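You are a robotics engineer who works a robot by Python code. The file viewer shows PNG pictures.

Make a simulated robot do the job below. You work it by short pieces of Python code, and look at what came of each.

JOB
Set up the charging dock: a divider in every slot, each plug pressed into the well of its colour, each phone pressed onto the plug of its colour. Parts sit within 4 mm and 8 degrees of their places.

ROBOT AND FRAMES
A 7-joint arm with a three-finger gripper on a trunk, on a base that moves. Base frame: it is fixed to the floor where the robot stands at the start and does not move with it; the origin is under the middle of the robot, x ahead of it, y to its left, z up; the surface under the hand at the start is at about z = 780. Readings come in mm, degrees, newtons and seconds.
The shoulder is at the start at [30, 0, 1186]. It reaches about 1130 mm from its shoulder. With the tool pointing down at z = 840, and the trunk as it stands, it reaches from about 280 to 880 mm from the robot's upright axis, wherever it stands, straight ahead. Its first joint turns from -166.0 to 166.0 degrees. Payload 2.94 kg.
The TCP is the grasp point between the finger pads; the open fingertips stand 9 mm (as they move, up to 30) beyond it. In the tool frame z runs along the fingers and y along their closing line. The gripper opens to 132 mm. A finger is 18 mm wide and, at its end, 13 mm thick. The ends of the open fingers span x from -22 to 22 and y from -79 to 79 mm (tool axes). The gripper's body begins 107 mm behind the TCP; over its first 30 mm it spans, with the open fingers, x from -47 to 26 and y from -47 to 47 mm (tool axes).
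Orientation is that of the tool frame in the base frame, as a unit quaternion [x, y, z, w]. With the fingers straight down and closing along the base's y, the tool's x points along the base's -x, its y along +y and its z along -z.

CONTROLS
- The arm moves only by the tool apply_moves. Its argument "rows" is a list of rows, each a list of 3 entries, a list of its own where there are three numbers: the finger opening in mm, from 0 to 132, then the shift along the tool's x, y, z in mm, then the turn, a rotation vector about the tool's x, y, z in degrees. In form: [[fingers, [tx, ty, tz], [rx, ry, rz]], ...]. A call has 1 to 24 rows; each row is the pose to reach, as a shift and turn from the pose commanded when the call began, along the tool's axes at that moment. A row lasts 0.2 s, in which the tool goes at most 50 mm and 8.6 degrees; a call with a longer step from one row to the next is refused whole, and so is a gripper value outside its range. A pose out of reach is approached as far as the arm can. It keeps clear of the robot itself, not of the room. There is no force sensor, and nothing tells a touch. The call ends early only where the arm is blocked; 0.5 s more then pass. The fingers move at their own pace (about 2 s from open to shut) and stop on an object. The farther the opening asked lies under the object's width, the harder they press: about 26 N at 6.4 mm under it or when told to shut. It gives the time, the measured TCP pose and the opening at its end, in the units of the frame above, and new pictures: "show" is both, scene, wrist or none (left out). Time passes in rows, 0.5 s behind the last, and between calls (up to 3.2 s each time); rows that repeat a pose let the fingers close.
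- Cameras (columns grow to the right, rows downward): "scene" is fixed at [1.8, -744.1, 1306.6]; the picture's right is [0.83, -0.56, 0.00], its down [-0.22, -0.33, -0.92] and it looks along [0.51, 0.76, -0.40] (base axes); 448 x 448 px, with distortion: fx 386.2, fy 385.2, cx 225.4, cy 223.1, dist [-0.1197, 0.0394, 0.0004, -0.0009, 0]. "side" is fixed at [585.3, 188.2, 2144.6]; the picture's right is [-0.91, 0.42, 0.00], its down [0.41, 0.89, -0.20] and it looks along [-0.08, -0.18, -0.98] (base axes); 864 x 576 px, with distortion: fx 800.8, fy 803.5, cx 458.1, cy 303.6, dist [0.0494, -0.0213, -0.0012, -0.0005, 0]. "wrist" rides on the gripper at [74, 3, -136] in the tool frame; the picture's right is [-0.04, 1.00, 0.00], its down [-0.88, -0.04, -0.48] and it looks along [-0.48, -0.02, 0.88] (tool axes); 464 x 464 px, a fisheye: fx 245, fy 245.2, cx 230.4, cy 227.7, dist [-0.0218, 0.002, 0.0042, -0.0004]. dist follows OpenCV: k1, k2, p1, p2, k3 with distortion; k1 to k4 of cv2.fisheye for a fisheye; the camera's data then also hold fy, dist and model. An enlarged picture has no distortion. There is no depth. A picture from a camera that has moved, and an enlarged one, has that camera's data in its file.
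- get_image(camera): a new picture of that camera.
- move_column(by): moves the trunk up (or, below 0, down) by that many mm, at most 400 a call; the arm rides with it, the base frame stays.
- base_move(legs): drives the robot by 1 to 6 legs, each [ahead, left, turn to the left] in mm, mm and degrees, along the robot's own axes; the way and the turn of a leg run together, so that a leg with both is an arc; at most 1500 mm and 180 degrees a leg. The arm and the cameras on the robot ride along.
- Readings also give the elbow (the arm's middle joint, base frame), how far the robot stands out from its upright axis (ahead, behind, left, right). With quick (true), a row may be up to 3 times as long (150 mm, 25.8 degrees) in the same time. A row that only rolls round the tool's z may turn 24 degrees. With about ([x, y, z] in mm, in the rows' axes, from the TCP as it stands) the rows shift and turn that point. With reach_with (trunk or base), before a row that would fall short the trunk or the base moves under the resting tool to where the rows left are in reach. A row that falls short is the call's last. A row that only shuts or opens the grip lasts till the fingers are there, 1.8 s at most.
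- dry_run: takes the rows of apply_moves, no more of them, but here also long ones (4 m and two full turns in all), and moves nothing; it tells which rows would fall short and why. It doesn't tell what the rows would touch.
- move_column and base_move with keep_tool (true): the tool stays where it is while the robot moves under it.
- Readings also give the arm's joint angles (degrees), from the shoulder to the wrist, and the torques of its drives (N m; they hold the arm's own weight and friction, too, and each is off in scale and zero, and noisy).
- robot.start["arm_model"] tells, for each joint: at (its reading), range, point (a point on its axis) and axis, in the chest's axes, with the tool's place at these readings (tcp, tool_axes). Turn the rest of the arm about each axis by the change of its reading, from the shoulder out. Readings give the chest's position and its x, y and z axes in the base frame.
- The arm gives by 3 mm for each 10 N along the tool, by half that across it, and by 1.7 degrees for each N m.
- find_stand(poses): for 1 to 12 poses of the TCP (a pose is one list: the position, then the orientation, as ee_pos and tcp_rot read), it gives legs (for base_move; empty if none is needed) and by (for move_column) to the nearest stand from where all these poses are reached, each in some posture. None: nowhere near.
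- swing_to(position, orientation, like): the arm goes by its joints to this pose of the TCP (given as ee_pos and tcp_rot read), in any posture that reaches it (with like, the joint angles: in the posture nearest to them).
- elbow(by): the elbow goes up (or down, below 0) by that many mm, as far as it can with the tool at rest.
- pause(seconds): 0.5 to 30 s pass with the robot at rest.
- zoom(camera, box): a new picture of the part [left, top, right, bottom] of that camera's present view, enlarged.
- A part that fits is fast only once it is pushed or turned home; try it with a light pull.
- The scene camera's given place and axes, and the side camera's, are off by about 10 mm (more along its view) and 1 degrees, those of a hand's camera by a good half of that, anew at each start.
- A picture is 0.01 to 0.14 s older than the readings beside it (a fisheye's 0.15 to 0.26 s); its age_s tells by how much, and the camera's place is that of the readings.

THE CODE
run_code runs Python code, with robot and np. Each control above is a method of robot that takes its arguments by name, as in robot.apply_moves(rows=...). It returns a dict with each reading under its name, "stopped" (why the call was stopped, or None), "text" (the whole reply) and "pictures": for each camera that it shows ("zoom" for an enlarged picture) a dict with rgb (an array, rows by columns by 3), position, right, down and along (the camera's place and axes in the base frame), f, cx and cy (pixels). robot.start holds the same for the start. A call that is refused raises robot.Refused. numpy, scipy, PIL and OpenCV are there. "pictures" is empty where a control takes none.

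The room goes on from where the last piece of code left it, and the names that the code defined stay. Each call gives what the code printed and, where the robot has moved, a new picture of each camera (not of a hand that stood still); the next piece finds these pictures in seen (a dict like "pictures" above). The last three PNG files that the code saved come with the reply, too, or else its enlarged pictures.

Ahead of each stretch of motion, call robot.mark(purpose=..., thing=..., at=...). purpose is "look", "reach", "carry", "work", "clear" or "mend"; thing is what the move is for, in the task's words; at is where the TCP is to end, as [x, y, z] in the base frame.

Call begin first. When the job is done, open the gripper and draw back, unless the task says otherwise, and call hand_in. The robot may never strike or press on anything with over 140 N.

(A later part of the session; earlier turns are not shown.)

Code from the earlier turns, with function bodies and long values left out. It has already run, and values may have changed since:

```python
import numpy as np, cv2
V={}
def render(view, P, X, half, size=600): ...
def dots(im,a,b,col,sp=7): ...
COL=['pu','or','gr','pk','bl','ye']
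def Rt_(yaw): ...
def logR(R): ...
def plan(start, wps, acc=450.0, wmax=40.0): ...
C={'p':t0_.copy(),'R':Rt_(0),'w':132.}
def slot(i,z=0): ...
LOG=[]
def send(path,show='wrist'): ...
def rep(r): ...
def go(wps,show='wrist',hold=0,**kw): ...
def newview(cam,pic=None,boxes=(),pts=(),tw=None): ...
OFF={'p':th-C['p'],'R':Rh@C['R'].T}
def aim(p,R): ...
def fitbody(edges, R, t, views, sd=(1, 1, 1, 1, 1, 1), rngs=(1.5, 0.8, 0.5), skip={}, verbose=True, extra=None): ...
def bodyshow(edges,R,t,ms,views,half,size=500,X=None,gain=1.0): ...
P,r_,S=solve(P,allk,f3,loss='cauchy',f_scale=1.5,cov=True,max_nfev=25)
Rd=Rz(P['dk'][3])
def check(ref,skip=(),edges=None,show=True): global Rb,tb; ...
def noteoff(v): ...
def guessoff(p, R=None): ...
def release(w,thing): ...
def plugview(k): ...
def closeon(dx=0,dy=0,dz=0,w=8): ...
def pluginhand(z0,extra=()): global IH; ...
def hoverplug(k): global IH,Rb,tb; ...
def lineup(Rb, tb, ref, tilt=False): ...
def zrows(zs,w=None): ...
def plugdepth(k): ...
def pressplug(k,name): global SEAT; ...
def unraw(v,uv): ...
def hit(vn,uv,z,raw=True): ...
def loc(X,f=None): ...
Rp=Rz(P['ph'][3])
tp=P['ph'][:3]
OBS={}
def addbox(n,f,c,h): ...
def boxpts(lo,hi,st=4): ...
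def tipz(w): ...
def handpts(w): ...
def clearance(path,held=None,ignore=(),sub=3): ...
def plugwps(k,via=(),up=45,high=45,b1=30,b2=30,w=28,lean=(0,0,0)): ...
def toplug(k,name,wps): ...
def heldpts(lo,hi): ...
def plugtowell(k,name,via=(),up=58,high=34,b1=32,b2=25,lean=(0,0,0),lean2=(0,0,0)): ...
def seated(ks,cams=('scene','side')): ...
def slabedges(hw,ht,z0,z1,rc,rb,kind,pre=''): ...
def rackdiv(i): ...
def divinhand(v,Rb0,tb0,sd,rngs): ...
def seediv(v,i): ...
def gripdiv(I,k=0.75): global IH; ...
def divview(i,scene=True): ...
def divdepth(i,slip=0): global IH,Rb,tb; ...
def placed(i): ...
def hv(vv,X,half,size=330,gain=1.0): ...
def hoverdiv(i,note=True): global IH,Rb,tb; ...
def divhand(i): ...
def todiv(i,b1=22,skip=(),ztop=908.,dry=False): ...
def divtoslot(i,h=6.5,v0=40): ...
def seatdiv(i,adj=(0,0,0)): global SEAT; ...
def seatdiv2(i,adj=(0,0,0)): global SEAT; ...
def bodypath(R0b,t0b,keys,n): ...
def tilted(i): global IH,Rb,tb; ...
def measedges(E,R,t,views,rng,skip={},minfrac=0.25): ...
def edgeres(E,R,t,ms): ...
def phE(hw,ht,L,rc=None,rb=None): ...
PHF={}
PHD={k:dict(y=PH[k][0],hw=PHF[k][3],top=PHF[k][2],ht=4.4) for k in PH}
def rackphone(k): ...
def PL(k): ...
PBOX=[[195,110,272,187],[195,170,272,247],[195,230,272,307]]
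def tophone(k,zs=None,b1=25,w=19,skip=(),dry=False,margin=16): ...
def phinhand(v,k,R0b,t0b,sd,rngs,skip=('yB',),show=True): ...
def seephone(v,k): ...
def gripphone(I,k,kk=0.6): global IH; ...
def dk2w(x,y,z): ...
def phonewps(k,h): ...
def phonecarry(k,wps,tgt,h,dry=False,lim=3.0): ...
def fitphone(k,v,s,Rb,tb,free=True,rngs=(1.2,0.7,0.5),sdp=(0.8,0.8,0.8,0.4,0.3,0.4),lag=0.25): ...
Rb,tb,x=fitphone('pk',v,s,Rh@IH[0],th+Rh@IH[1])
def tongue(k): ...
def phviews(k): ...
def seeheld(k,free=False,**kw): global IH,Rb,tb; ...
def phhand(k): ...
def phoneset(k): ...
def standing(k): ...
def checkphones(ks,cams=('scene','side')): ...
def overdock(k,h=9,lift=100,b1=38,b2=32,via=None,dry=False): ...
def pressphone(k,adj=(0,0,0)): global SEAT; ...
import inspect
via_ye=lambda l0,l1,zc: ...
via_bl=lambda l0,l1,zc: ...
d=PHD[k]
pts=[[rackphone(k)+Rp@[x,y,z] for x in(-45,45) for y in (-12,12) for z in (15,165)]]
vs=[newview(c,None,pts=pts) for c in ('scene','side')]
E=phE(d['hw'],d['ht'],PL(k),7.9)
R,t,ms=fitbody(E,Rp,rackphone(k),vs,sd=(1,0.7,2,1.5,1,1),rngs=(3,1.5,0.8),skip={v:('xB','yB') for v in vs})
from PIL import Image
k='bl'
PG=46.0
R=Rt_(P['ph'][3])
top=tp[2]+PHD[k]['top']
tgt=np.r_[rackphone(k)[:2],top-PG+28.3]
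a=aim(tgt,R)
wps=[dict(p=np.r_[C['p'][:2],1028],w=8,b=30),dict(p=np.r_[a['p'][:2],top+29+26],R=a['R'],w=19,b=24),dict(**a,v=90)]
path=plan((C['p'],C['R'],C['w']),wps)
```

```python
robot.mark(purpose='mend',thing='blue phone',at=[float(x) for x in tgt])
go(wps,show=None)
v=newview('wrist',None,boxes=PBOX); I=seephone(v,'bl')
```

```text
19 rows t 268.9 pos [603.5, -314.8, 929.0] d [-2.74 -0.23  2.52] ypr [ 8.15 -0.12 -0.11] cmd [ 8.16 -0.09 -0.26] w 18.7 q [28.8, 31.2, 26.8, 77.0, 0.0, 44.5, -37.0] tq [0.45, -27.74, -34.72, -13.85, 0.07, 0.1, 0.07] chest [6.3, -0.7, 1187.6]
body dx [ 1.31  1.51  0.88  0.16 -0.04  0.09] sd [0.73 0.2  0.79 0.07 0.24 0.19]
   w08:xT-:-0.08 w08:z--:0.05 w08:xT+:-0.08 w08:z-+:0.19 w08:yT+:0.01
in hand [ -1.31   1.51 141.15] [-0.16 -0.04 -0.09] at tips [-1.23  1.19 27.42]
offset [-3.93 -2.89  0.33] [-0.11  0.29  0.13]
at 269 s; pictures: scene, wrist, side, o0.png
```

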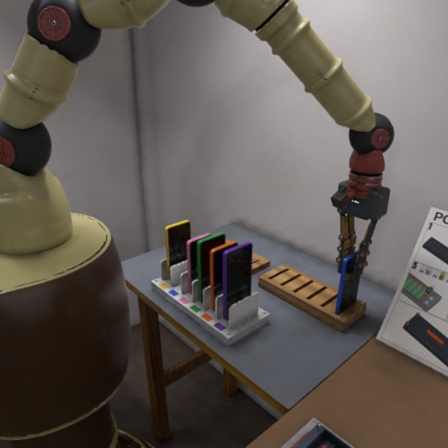

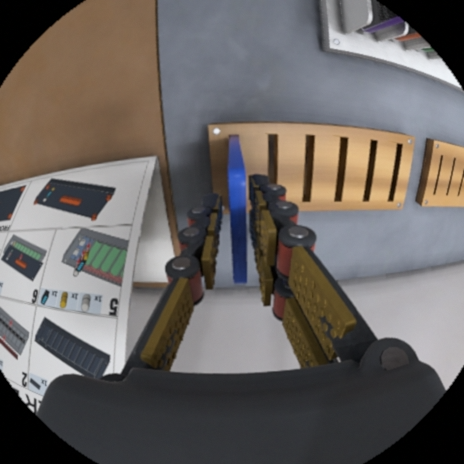

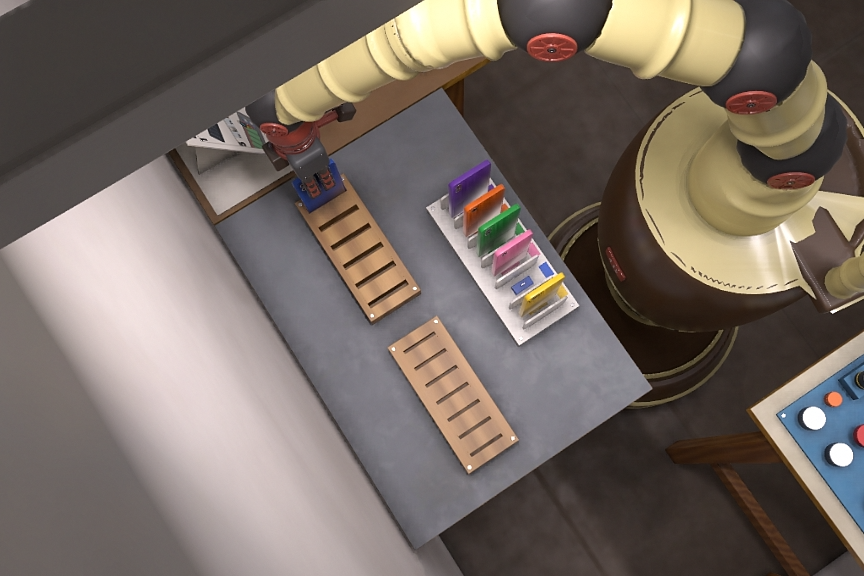

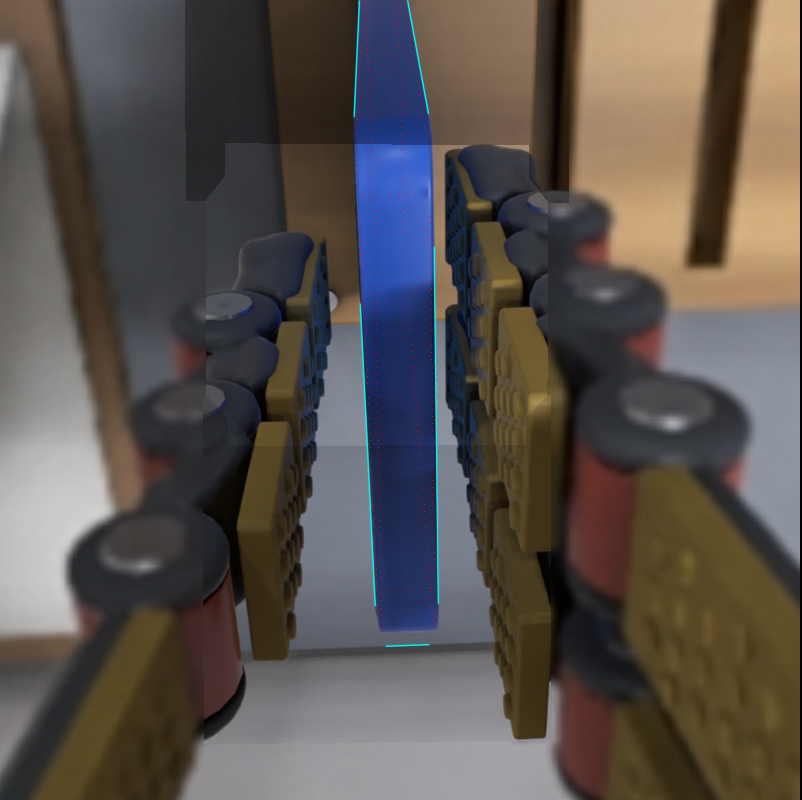

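```python
I=phinhand(v,'bl',I[0],I[1]+[1.3,0,2.4],(2,2,1.5,0.25,0.25,0.4),(0.9,0.7,0.5),skip=('yB','xB','rack'))
```

```text
body dx [ 0.51 -0.02  0.66 -0.02 -0.15 -0.03] sd [0.78 0.27 0.53 0.1  0.29 0.11]
   w08:xT-:-0.01 w08:z--:-0.03 w08:xT+:-0.02 w08:z-+:-0.03 w08:yT+:0.00
in hand [ -0.52   1.49 142.89] [-0.14 -0.19 -0.05] at tips [-0.13  1.2  29.16]
at 269 s; pictures: o0.png
```

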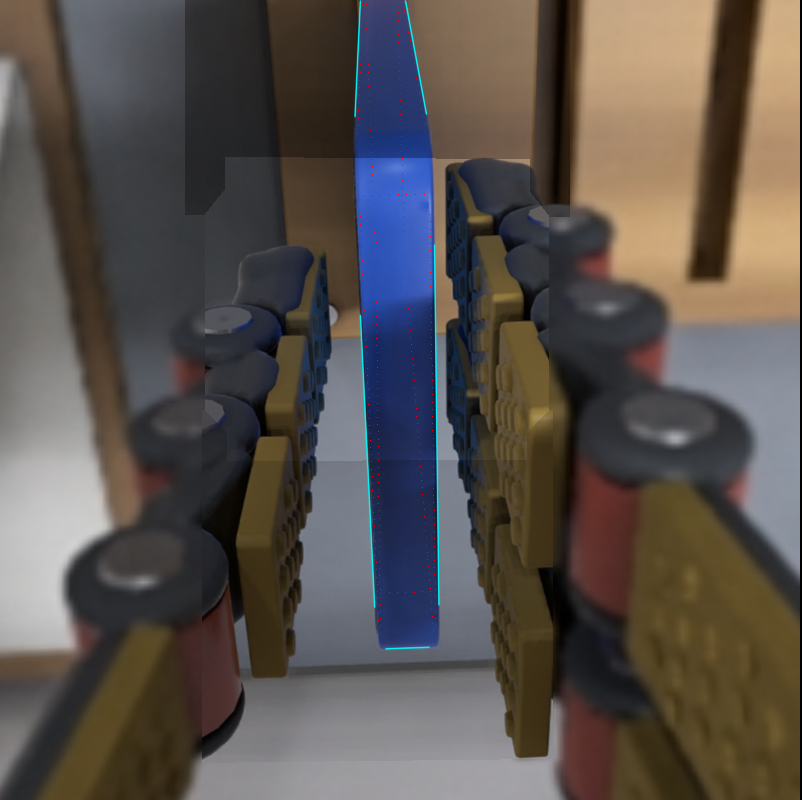

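```python
robot.mark(purpose='mend',thing='blue phone',at=[float(x) for x in C['p']+OFF['p']+[0,0,14]])
r=closeon(0,0.7,0,w=0); assert 6<r['width']<10.5
v=newview('wrist',None,boxes=PBOX)
IH=phinhand(v,'bl',I[0],I[1]*[1,0,1],(0.6,0.6,0.6,1,0.15,0.6),(0.9,0.7,0.5),skip=('yB','xB','rack'),show=False)
p0=C['p'].copy()
r=send([(p0+[0,0,z],C['R'].copy(),0.0) for z in (1.5,4.5,8.5,12,14)],None); rep(r)
v=newview('wrist',None,boxes=PBOX)
I2=phinhand(v,'bl',IH[0],IH[1],(0.6,0.6,2,1,0.3,0.6),(0.9,0.7,0.5),skip=('yB','xB','rack'))
print('slid',I2[1]-IH[1])
```

```text
t 269.9 pos [603.1, -315.1, 929.0] d [-3.04 -1.23  2.52] ypr [8.26 0.   0.  ] cmd [ 8.16 -0.09 -0.26] w 8.6 q [28.9, 31.3, 26.7, 76.9, 0.1, 44.8, -37.1] tq [0.37, -27.49, -35.56, -14.39, -0.02, -0.03, 0.06] chest [6.3, -0.8, 1187.6]
body dx [-0.12 -0.23 -0.99 -0.22 -0.08 -0.09] sd [0.44 0.31 0.46 0.12 0.15 0.11]
   w09:xT-:-0.07 w09:z--:-0.02 w09:xT+:-0.04 w09:z-+:-0.07 w09:yT+:-0.01
in hand [ -0.41  -0.23 143.89] [ 0.08 -0.27  0.04] at tips [ 0.13 -0.08 30.16]
t 271.3 pos [605.6, -314.4, 941.8] d [-0.54 -0.53  1.32] ypr [ 8.26 -0.12 -0.11] cmd [ 8.16 -0.09 -0.26] w 8.6 q [28.9, 31.1, 24.4, 78.6, 0.0, 45.4, -37.0] tq [-0.18, -27.84, -35.72, -14.28, 0.0, 0.07, 0.08] chest [6.4, -0.9, 1187.6]
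body dx [ 0.28 -0.13  0.25 -0.05 -0.09 -0.03] sd [0.54 0.28 0.5  0.1  0.23 0.11]
   w10:xT-:-0.08 w10:z--:-0.02 w10:xT+:-0.05 w10:z-+:-0.04 w10:yT+:0.01
in hand [ -0.69  -0.36 143.63] [ 0.13 -0.36  0.07] at tips [ 0.03 -0.1  29.9 ]
slid [-0.28 -0.13 -0.25]
at 271 s; pictures: scene, wrist, side, o0.png
```

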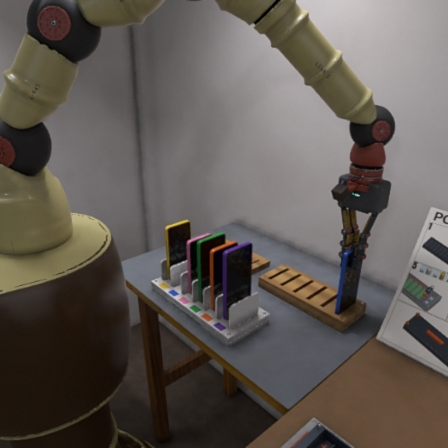

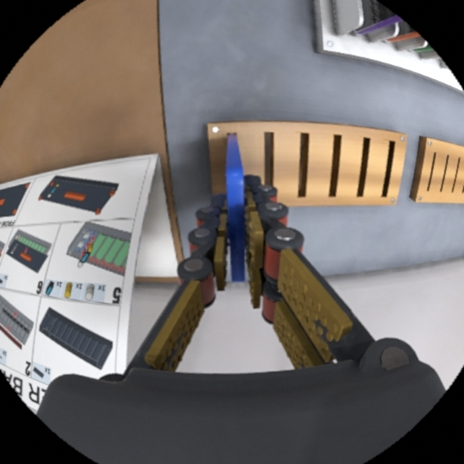

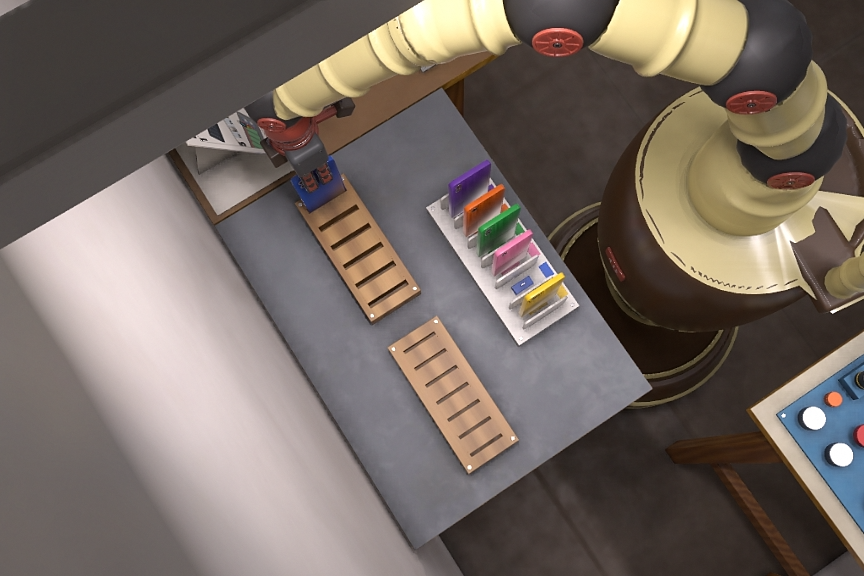

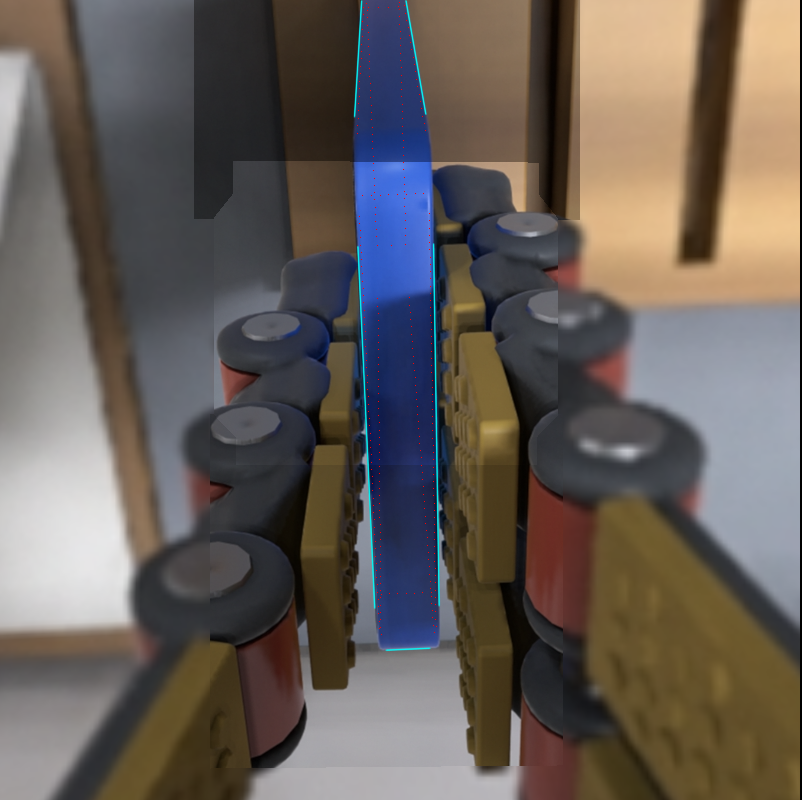

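```python
robot.mark(purpose='mend',thing='blue phone',at=[float(x) for x in p0+OFF['p']+[0,0,36]])
r=send([(p0+[0,0,z],C['R'].copy(),0.0) for z in (16,20,25,30,34,36)],None); rep(r)
v=newview('wrist',None,boxes=PBOX)
I3=phinhand(v,'bl',I2[0],I2[1],(0.6,0.6,2,1,0.3,0.6),(0.9,0.7,0.5),skip=('yB','xB','rack'))
print('slid',I3[1]-IH[1]); assert abs(I3[1][2]-IH[1][2])<1.5 and 7<r['width']<10
IH=I3
k='bl'; a,tgt,c0,zc,l0,l1=phonewps(k,9); zc=p0[2]+100
wps=[dict(p=np.r_[c0[:2],zc],b=38,v=200),dict(p=np.r_[dk2w(108,l1[1],0)[:2],zc],b=48,v=200),dict(p=np.r_[a['p'][:2],zc],R=a['R'],b=30,v=180),dict(p=a['p']+[0,0,6],v=130,b=3),dict(**a,v=24)]
phonecarry(k,wps,tgt,9,dry=True)
```

```text
t 272.7 pos [605.1, -316.0, 965.2] d [-1.04 -2.13  2.72] ypr [ 8.26 -0.11  0.01] cmd [ 8.16 -0.09 -0.26] w 8.6 q [28.8, 29.8, 23.6, 78.7, 0.0, 47.5, -37.0] tq [0.16, -28.08, -36.71, -14.93, 0.01, 0.21, 0.08] chest [6.5, -0.9, 1187.6]
body dx [ 0.22 -0.06 -0.26 -0.03 -0.1  -0.05] sd [0.51 0.23 0.49 0.08 0.23 0.11]
   w11:xT-:-0.07 w11:z--:-0.01 w11:xT+:-0.04 w11:z-+:-0.03 w11:yT+:0.00
in hand [ -0.91  -0.42 143.89] [ 0.15 -0.46  0.12] at tips [-0.   -0.12 30.16]
slid [-0.51 -0.19  0.  ]
21 [('inphone_ye', (13.6, 20)), ('set_4', (13.8, 20)), ('set_5', (14.5, 20)), ('plug_bl', (14.8, 20)), ('inphone_pk', (18.0, 20)), ('dock', (22.6, 20)), ('plug_pk', (32.7, 20))]
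[[ 202.  202.  202.  199.  193.  183.  171.  159.  148.  136.  124.  110.   88.   57.   26.    8.    1.    0.    0.    0.    0.]
 [-249. -249. -247. -238. -217. -184. -147. -109.  -70.  -32.    5.   36.   55.   62.   63.   63.   63.   63.   63.   63.   63.]
 [  19.   30.   52.   71.   80.   81.   82.   82.   82.   82.   82.   82.   82.   81.   80.   71.   54.   36.   28.   24.   23.]]
at 273 s; pictures: scene, wrist, side, o0.png
```

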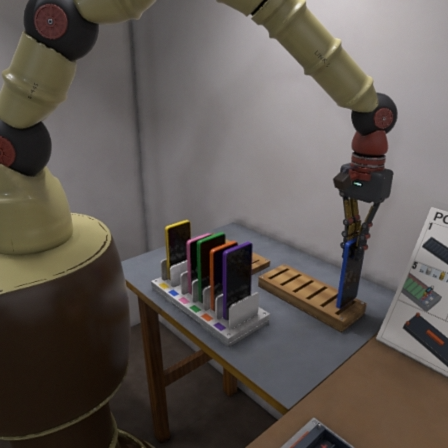

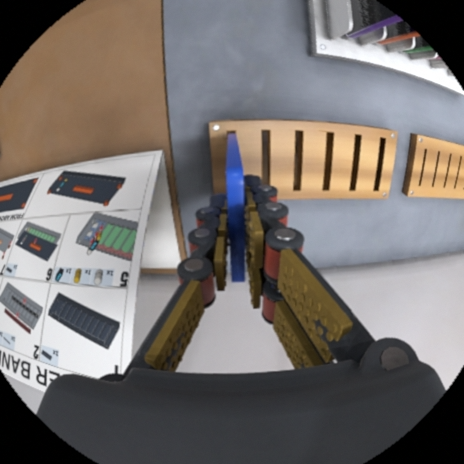

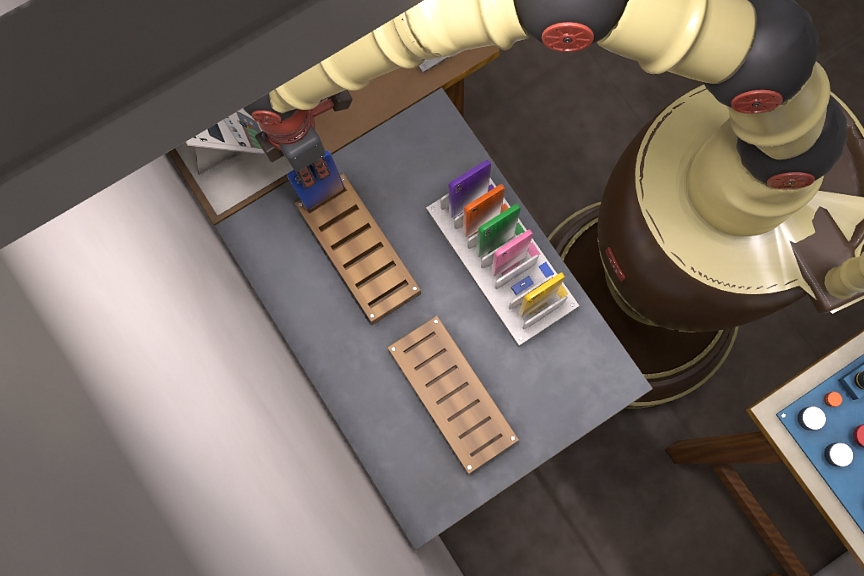

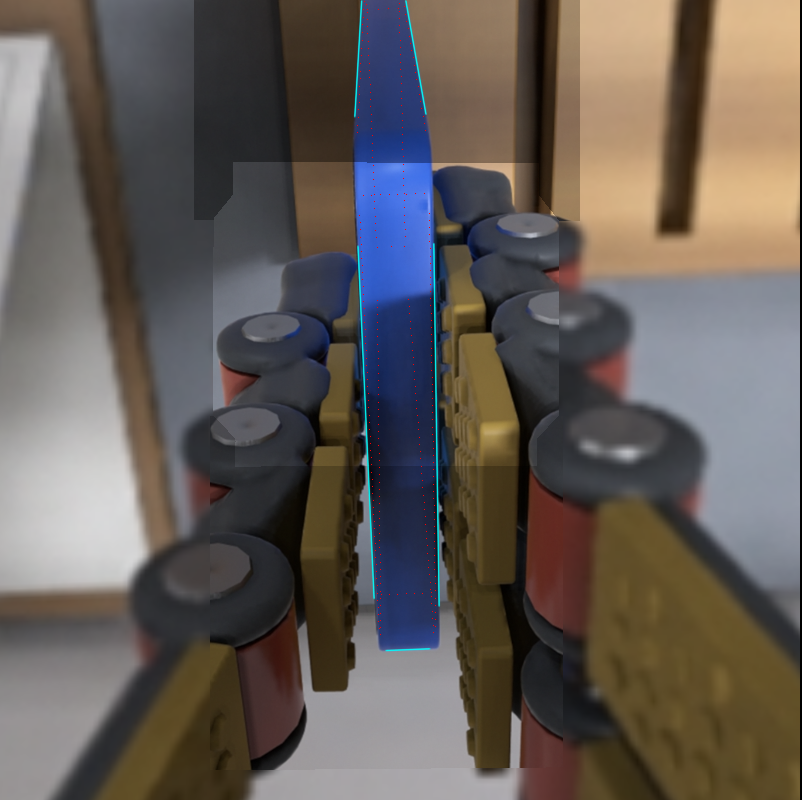

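```python
phonecarry(k,wps,tgt,9)
assert 7<LOG[-1]['r']['width']<10
v,s=seeheld('bl',free=False)
_R,_t,_x=fitphone('bl',v,s,Rb,tb,free=True); print(PL('bl'))
```

```text
21 [('inphone_ye', (13.6, 20)), ('set_4', (13.8, 20)), ('set_5', (14.5, 20)), ('plug_bl', (14.8, 20)), ('inphone_pk', (18.0, 20)), ('dock', (22.6, 20)), ('plug_pk', (32.7, 20))]
22 rows t 278.3 pos [361.4, -35.2, 969.8] d [ 0.08 -0.49  1.85] ypr [ 8.26 -0.11  0.01] cmd [ 8.26 -0.05 -0.14] w 8.6 q [6.2, -9.8, 37.6, 125.0, -0.2, 27.0, -14.2] tq [0.71, -12.59, -25.36, -10.19, 0.03, 0.08, 0.02] chest [2.4, -0.1, 1187.8]
wrist112 edges 25 kept 25 med 0.017 off [-0.29 -0.75 -1.46 -0.13  0.    0.07] sd [1.13 0.33 0.14 0.06 0.22 0.01]
offset [-2.19 -0.28  1.93] [-0.03  0.16 -0.05]
by the hand [-0.17  0.1   8.85] [-0.2  -0.43 -0.25]
fit [-0.16  0.04  0.52 -0.09  0.42 -0.03] hw,ht,L,rc [ 37.45   4.38 159.72   7.91] scene shift [ 0.23 -0.05 -0.17]
    w:xT-:-0.04 w:z--:-0.14 w:xT+:-0.02 w:z-+:-0.02 w:yB-:0.02 w:yT+:0.01 s:z+-:-0.02 s:xT+:-0.00 s:z-+:-0.05 s:yB-:-0.08 s:yT+:-0.11
    sd of underside [0.07 0.11 0.2 ] underside at [-1.41 -0.05  9.38] [-0.29 -0.01 -0.28]
moved in hand [ 1.34 -0.21 -0.53] tilt [ 0.24 -0.04  0.15]
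fit [-0.03 -0.01 -0.24  0.03 -0.01  0.01] hw,ht,L,rc [ 37.45   4.36 159.05   7.52] scene shift [ 0.19 -0.13 -0.2 ]
    w:xT-:-0.02 w:z--:-0.08 w:xT+:0.03 w:z-+:-0.02 w:yB-:0.01 w:yT+:0.00 s:z+-:-0.00 s:xT+:0.19 s:z-+:-0.06 s:yB-:-0.01 s:yT+:-0.02
    sd of underside [0.11 0.13 0.32] underside at [-1.41  0.03  9.82] [-0.25 -0.02 -0.27]
159.73435422777897
at 278 s; pictures: scene, wrist, side, o0.png
```

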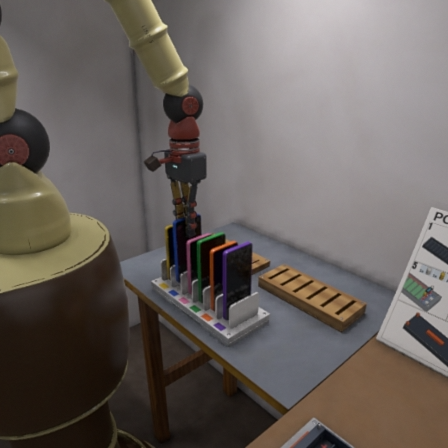

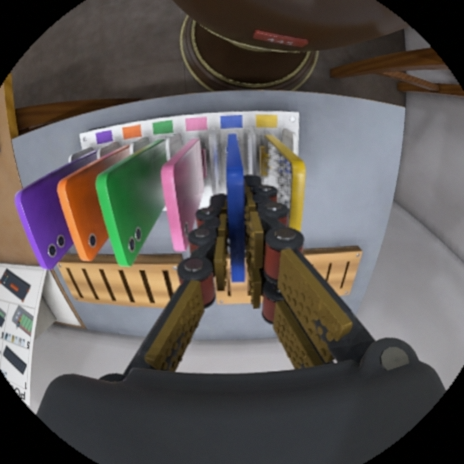

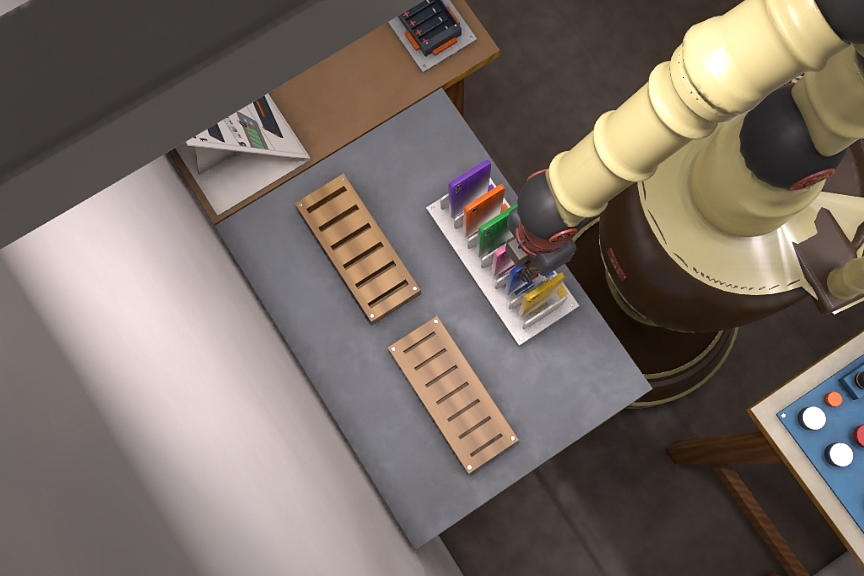

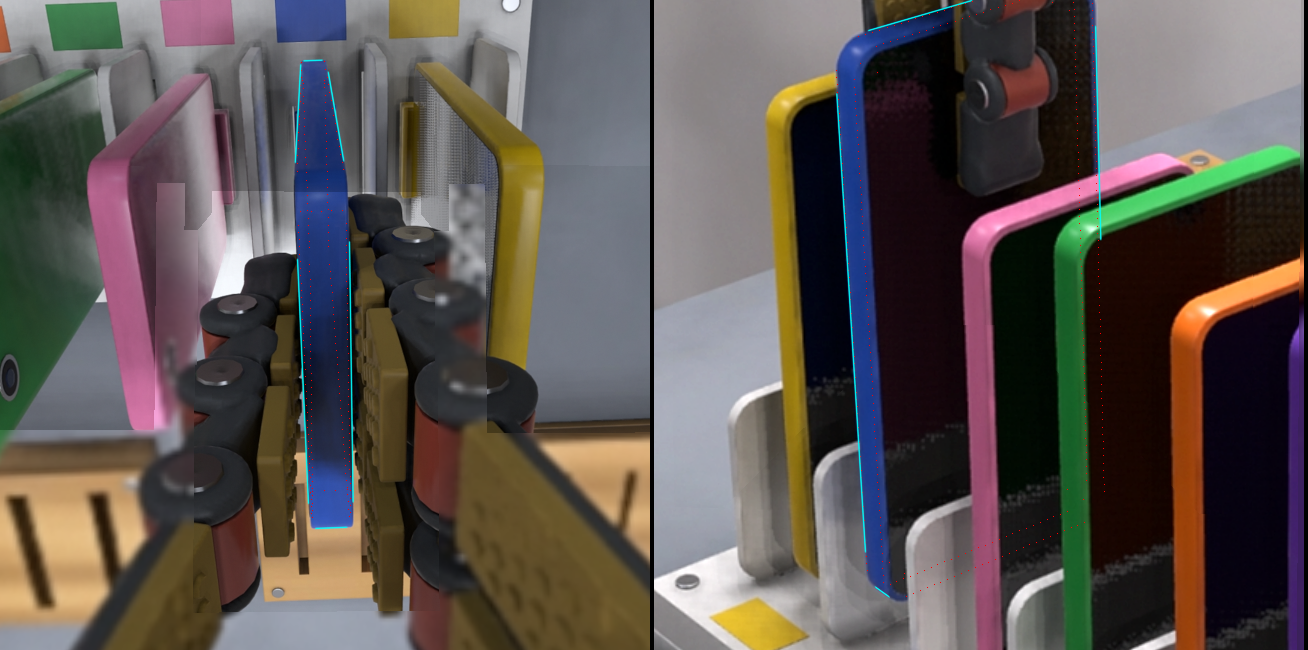

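```python
ok=pressphone('bl',(0,0,0)); print(ok)
```

```text
wrist113 edges 26 kept 26 med 0.012 off [-0.36 -0.39  0.19  0.05 -0.07  0.02] sd [1.08 0.3  0.14 0.06 0.22 0.01]
by the hand [-0.35 -0.79 -3.17] [-0.19 -0.02  0.24] cmd z -4.600000000000023
body dx [-0.02 -0.    0.02  0.    0.   -0.06] sd [0.07 0.38 0.19 0.14 0.05 0.14]
   w13:xT-:-0.01 w13:xT+:-0.02 w13:yB-:0.02 w13:yT+:0.00
in hand [  0.44  -0.63 143.35] [ 0.24 -0.04  0.21] at tips [ 0.51 -0.16 29.61]
seen [-0.37 -0.79 -3.15] [-0.19 -0.02  0.18]
t 281.9 pos [360.7, -35.8, 954.4] d [-2.09 -1.42 -0.37] ypr [ 8.72 -0.23  0.02] cmd [ 8.54 -0.05 -0.14] w 8.6 q [6.2, -8.3, 38.9, 124.4, -0.3, 24.8, -14.6] tq [-0.28, -13.53, -27.99, -10.82, -0.04, 0.19, 0.11] chest [2.9, -0.1, 1187.6]
wrist114 edges 26 kept 26 med 0.015 off [ 1.18 -1.22  0.56 -0.04  0.07  0.01] sd [1.11 0.29 0.13 0.06 0.23 0.01]
by the hand [-0.08 -0.96 -5.85] [-0.26  0.11  0.2 ] cmd z -3.7999999999999545
body dx [-0.02 -0.02  0.02  0.07  0.    0.02] sd [0.07 0.38 0.19 0.14 0.05 0.13]
   w14:xT-:-0.05 w14:xT+:-0.05 w14:yB-:0.03 w14:yT+:0.01
in hand [  0.45  -0.65 143.34] [ 0.16 -0.03  0.13] at tips [ 0.51 -0.32 29.61]
seen [-0.1  -0.98 -5.83] [-0.19  0.11  0.22]
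True
at 282 s; pictures: scene, wrist, side, 1223_zoom.png, 1224_zoom.png, 1225_zoom.png
```

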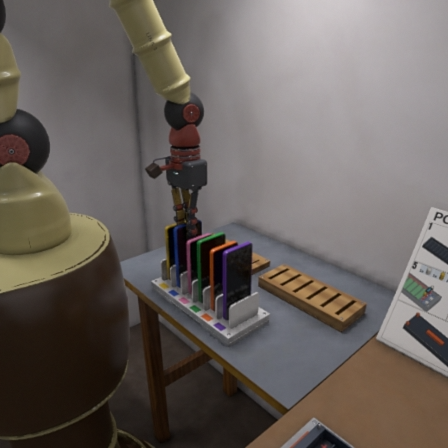

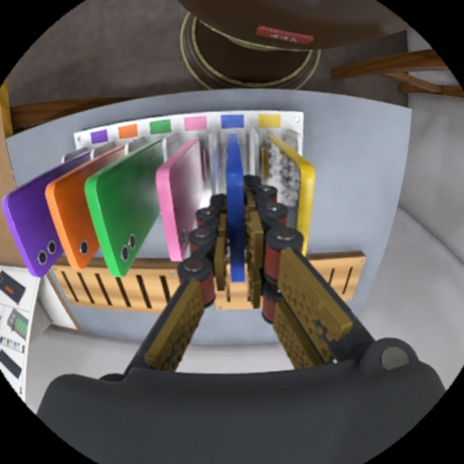

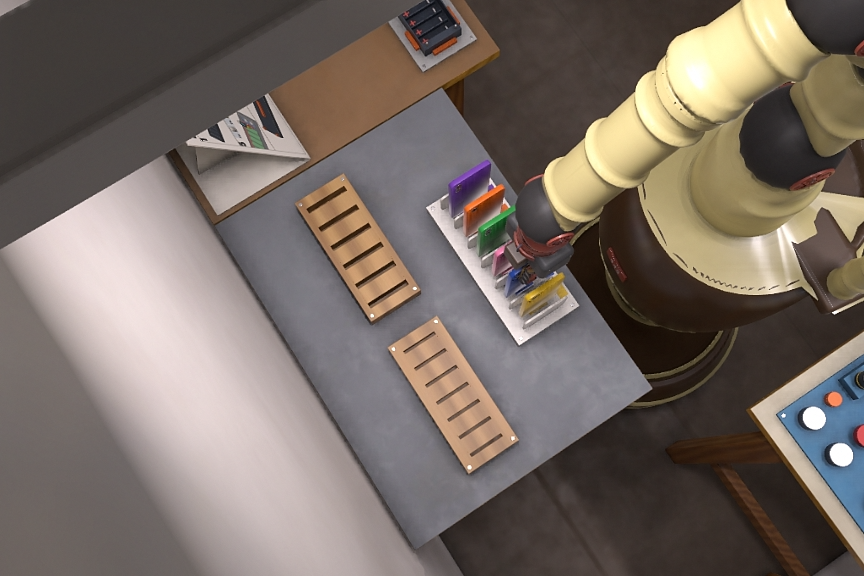

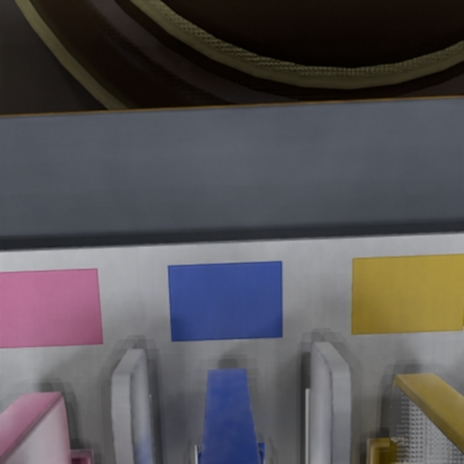

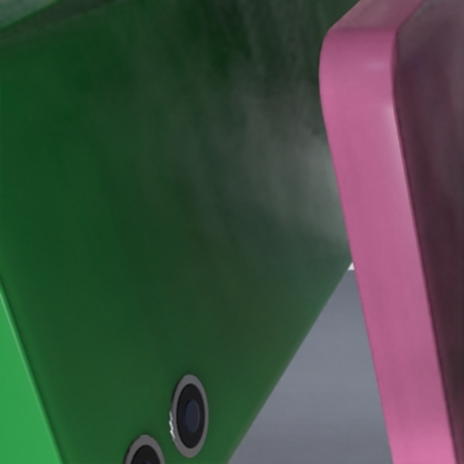

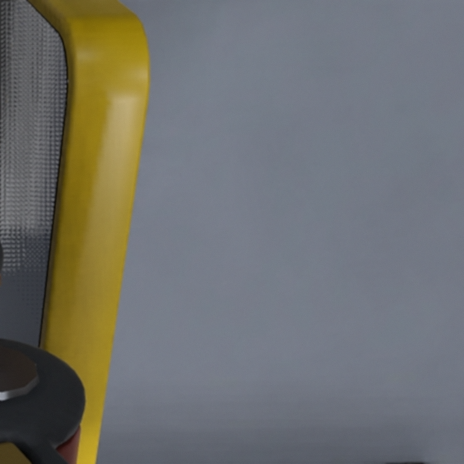

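```python
release(19,'blue phone'); phoneset('bl')
end=np.r_[dk2w(30,190,0)[:2],1095]
wps=[dict(p=np.r_[C['p'][:2],1012],w=19,b=2),dict(p=np.r_[C['p'][:2],1070],w=30,b=35),dict(p=end,w=70)]
path=plan((C['p'],C['R'],C['w']),wps); cl=clearance(path); print(len(path),cl); assert cl[0][1][0]>3
robot.mark(purpose='clear',thing='blue phone',at=[float(x) for x in end])
go(wps,show=None)
out,vs=checkphones(list(COL))
for k in COL: print(k,'expected top',round(8+PL(k),1))
```

```text
12 [('inphone_bl', (4.2, 2)), ('inphone_ye', (6.1, 0)), ('inphone_pk', (7.8, 0)), ('inphone_gr', (49.8, 2)), ('set_4', (66.8, 0)), ('set_5', (66.8, 0)), ('set_6', (76.4, 0))]
12 rows t 285.4 pos [371.3, 94.3, 1095.9] d [-0.09 -0.17  0.9 ] ypr [ 8.72 -0.45  0.15] cmd [ 8.54 -0.05 -0.14] w 69.7 q [-15.4, -16.1, 26.6, 122.3, -0.4, 47.2, 7.1] tq [1.14, -9.41, -24.38, -14.25, 0.15, -0.07, 0.07] chest [2.9, 1.7, 1187.7]
pu [-0.03 -0.   -5.68] [-0.7   0.28  0.14] top over dock 170.7897950544325 rack top 139.7 ['sc:z+-', 'sc:xT+', 'sc:z-+', 'sc:yT+', 'si:xT-', 'si:z+-', 'si:z-+', 'si:yT-']
or [ 0.06 -0.05 -5.85] [-0.43  0.1  -0.12] top over dock 157.98597669525077 rack top 127.0 ['sc:xT+', 'sc:z-+', 'sc:yT+', 'si:xT-', 'si:z+-', 'si:z-+', 'si:yT-']
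gr [-0.04 -0.14 -5.42] [-0.03  0.04 -0.15] top over dock 163.83259393501464 rack top 132.9 ['sc:z+-', 'sc:xT+', 'sc:z-+', 'sc:yT+', 'si:xT-', 'si:z+-', 'si:z-+', 'si:yT-']
pk [-0.01 -0.09 -5.9 ] [0.17 0.17 0.14] top over dock 148.1003142620217 rack top 117.3 ['sc:xT+', 'sc:z-+', 'sc:yT+', 'si:xT-', 'si:z+-', 'si:z-+', 'si:yT-']
bl [ 0.03 -0.06 -5.8 ] [-0.14  0.02  0.36] top over dock 167.93293134471548 rack top 136.9 ['sc:xT+', 'sc:z-+', 'sc:yT+', 'si:xT-', 'si:z+-', 'si:z-+', 'si:yT-']
ye [-0.01 -0.08 -5.91] [ 0.07  0.2  -0.07] top over dock 153.99251599251988 rack top 123.1 ['sc:xT+', 'sc:z-+', 'sc:yT+', 'si:xT-', 'si:z+-', 'si:yT-']
pu expected top 170.5
or expected top 157.8
gr expected top 163.3
pk expected top 148.0
bl expected top 167.7
ye expected top 153.9
at 285 s; pictures: scene, wrist, side, 1235_zoom.png, 1236_zoom.png, 1237_zoom.png
```

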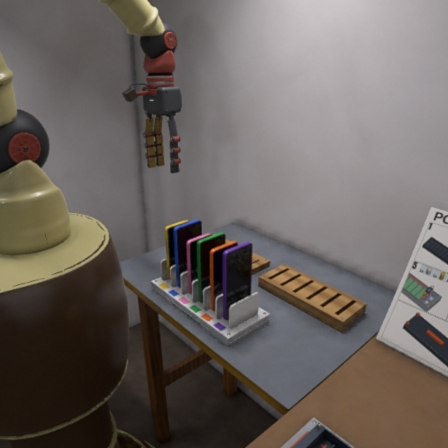

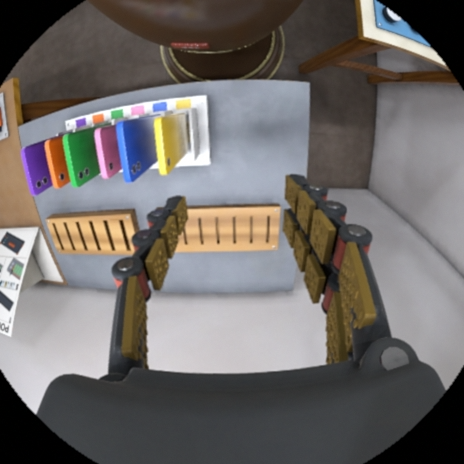

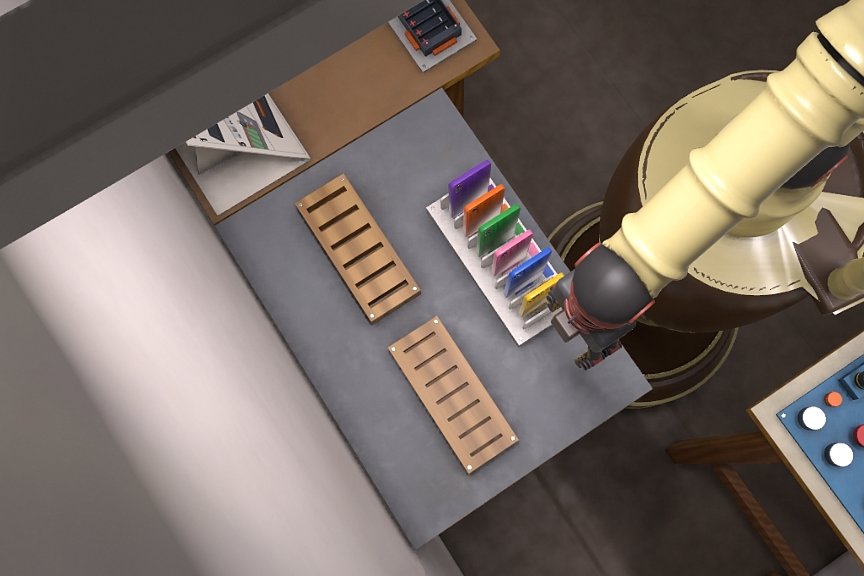

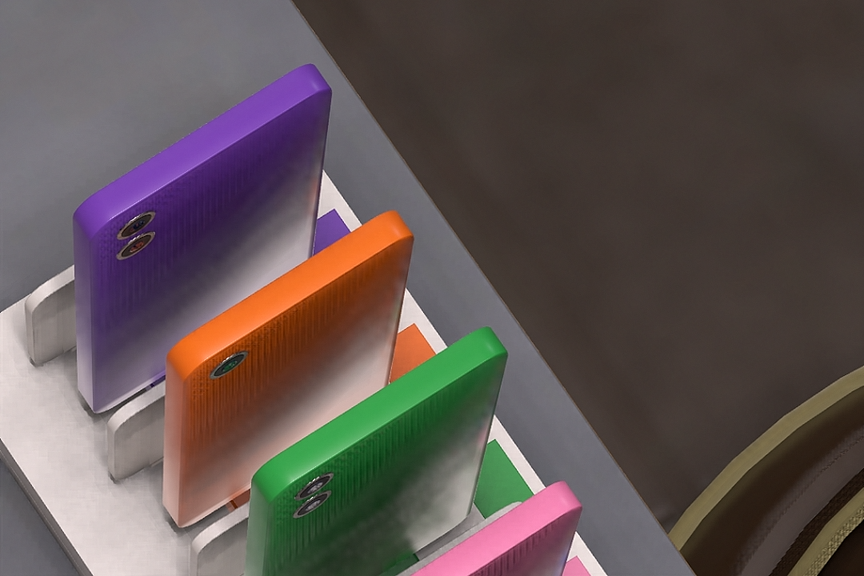

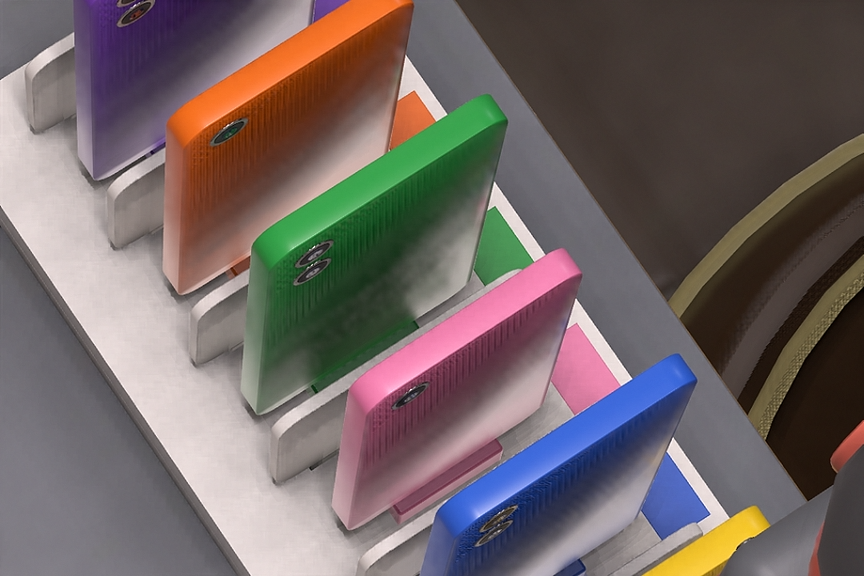

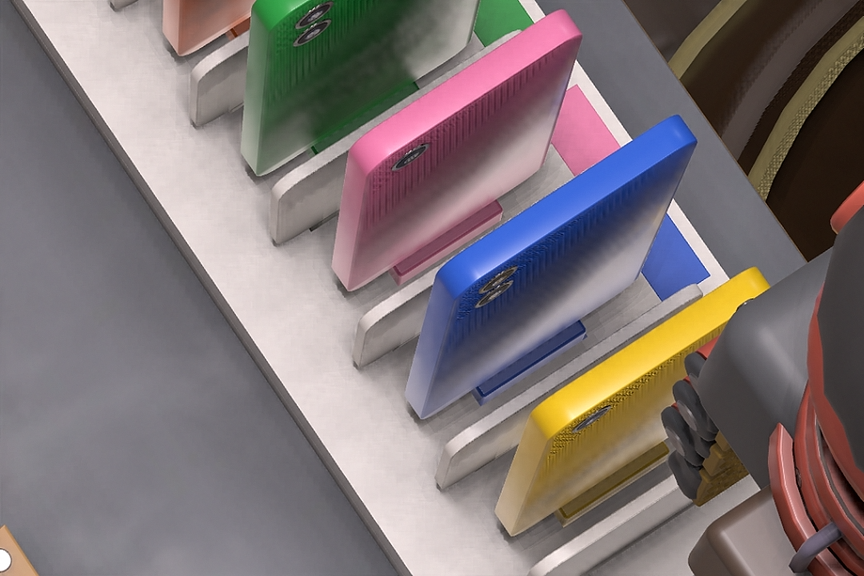

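```python
vs2=[newview(c,None,pts=[[slot(i,z)+Rd@[x,0,0] for i in range(7) for z in(0,62) for x in(-46,46)]]) for c in ('scene','side')]
ims=[]
for vv in vs2:
    im,pw,pn,inv=render(V[vv],P,dk2w(0,0,40),165,900); im=np.clip(im,0,255).astype(np.uint8)
    for i in range(7):
        c=slot(i,0)
        for y in (-2,2):
            for A,B in (([-42,y,0],[-42,y,52]),([42,y,0],[42,y,52]),([-36,y,58],[36,y,58])):
                dots(im,pw(c+Rd@np.array(A,float)),pw(c+Rd@np.array(B,float)),(255,0,0))
    ims.append(im)
Image.fromarray(ims[0]).save('o0.png'); Image.fromarray(ims[1]).save('o1.png')
```

```text
at 285 s; pictures: o0.png, o1.png
```

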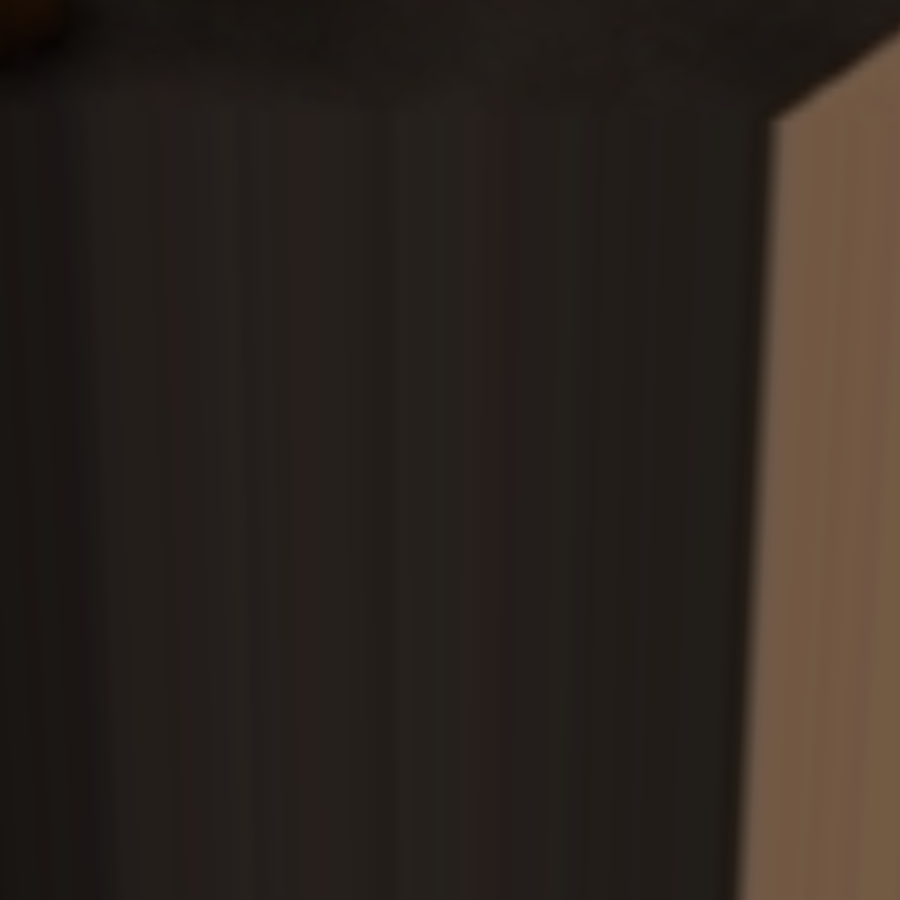

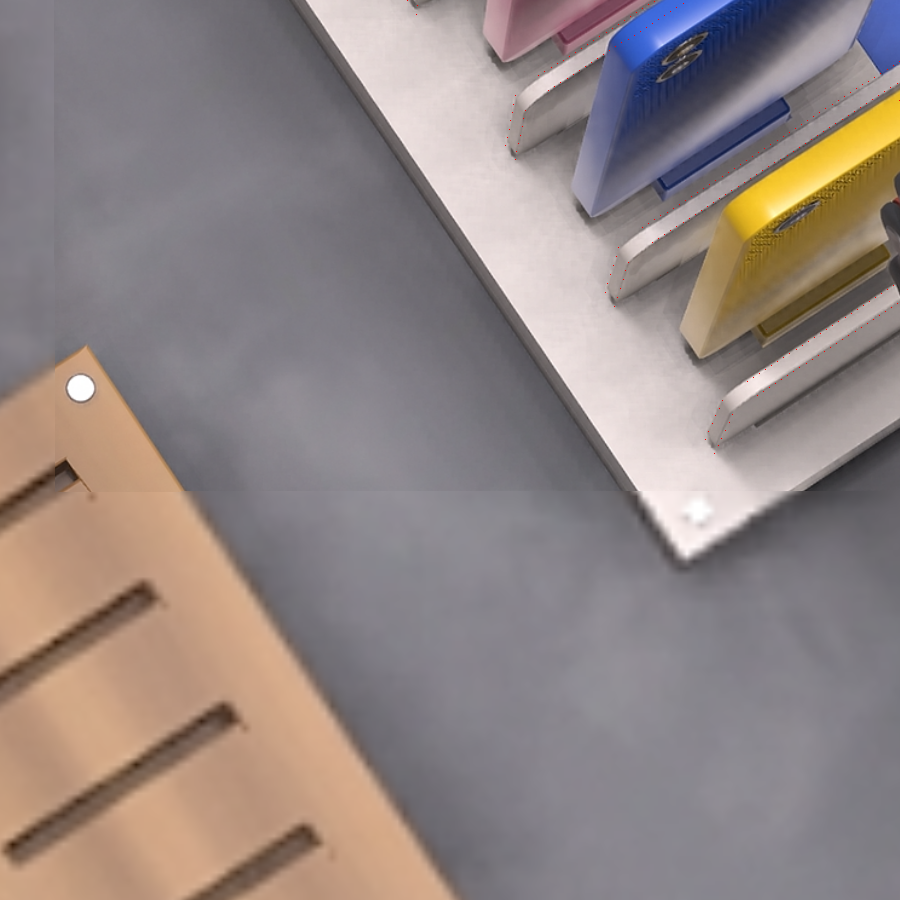

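```python
ims=[]
for vv in vs2:
    im,pw,pn,inv=render(V[vv],P,slot(3,35),150,1100); im=np.clip(im,0,255).astype(np.uint8)
    for i in range(7):
        c=slot(i,0)
        for y in (-2,2):
            for A,B in (([-42,y,0],[-42,y,52]),([42,y,0],[42,y,52]),([-36,y,58],[36,y,58])):
                dots(im,pw(c+Rd@np.array(A,float)),pw(c+Rd@np.array(B,float)),(255,0,0))
    ims.append(im)
Image.fromarray(ims[0]).save('o0.png'); Image.fromarray(ims[1]).save('o1.png')
```

```text
at 285 s; pictures: o0.png, o1.png
```

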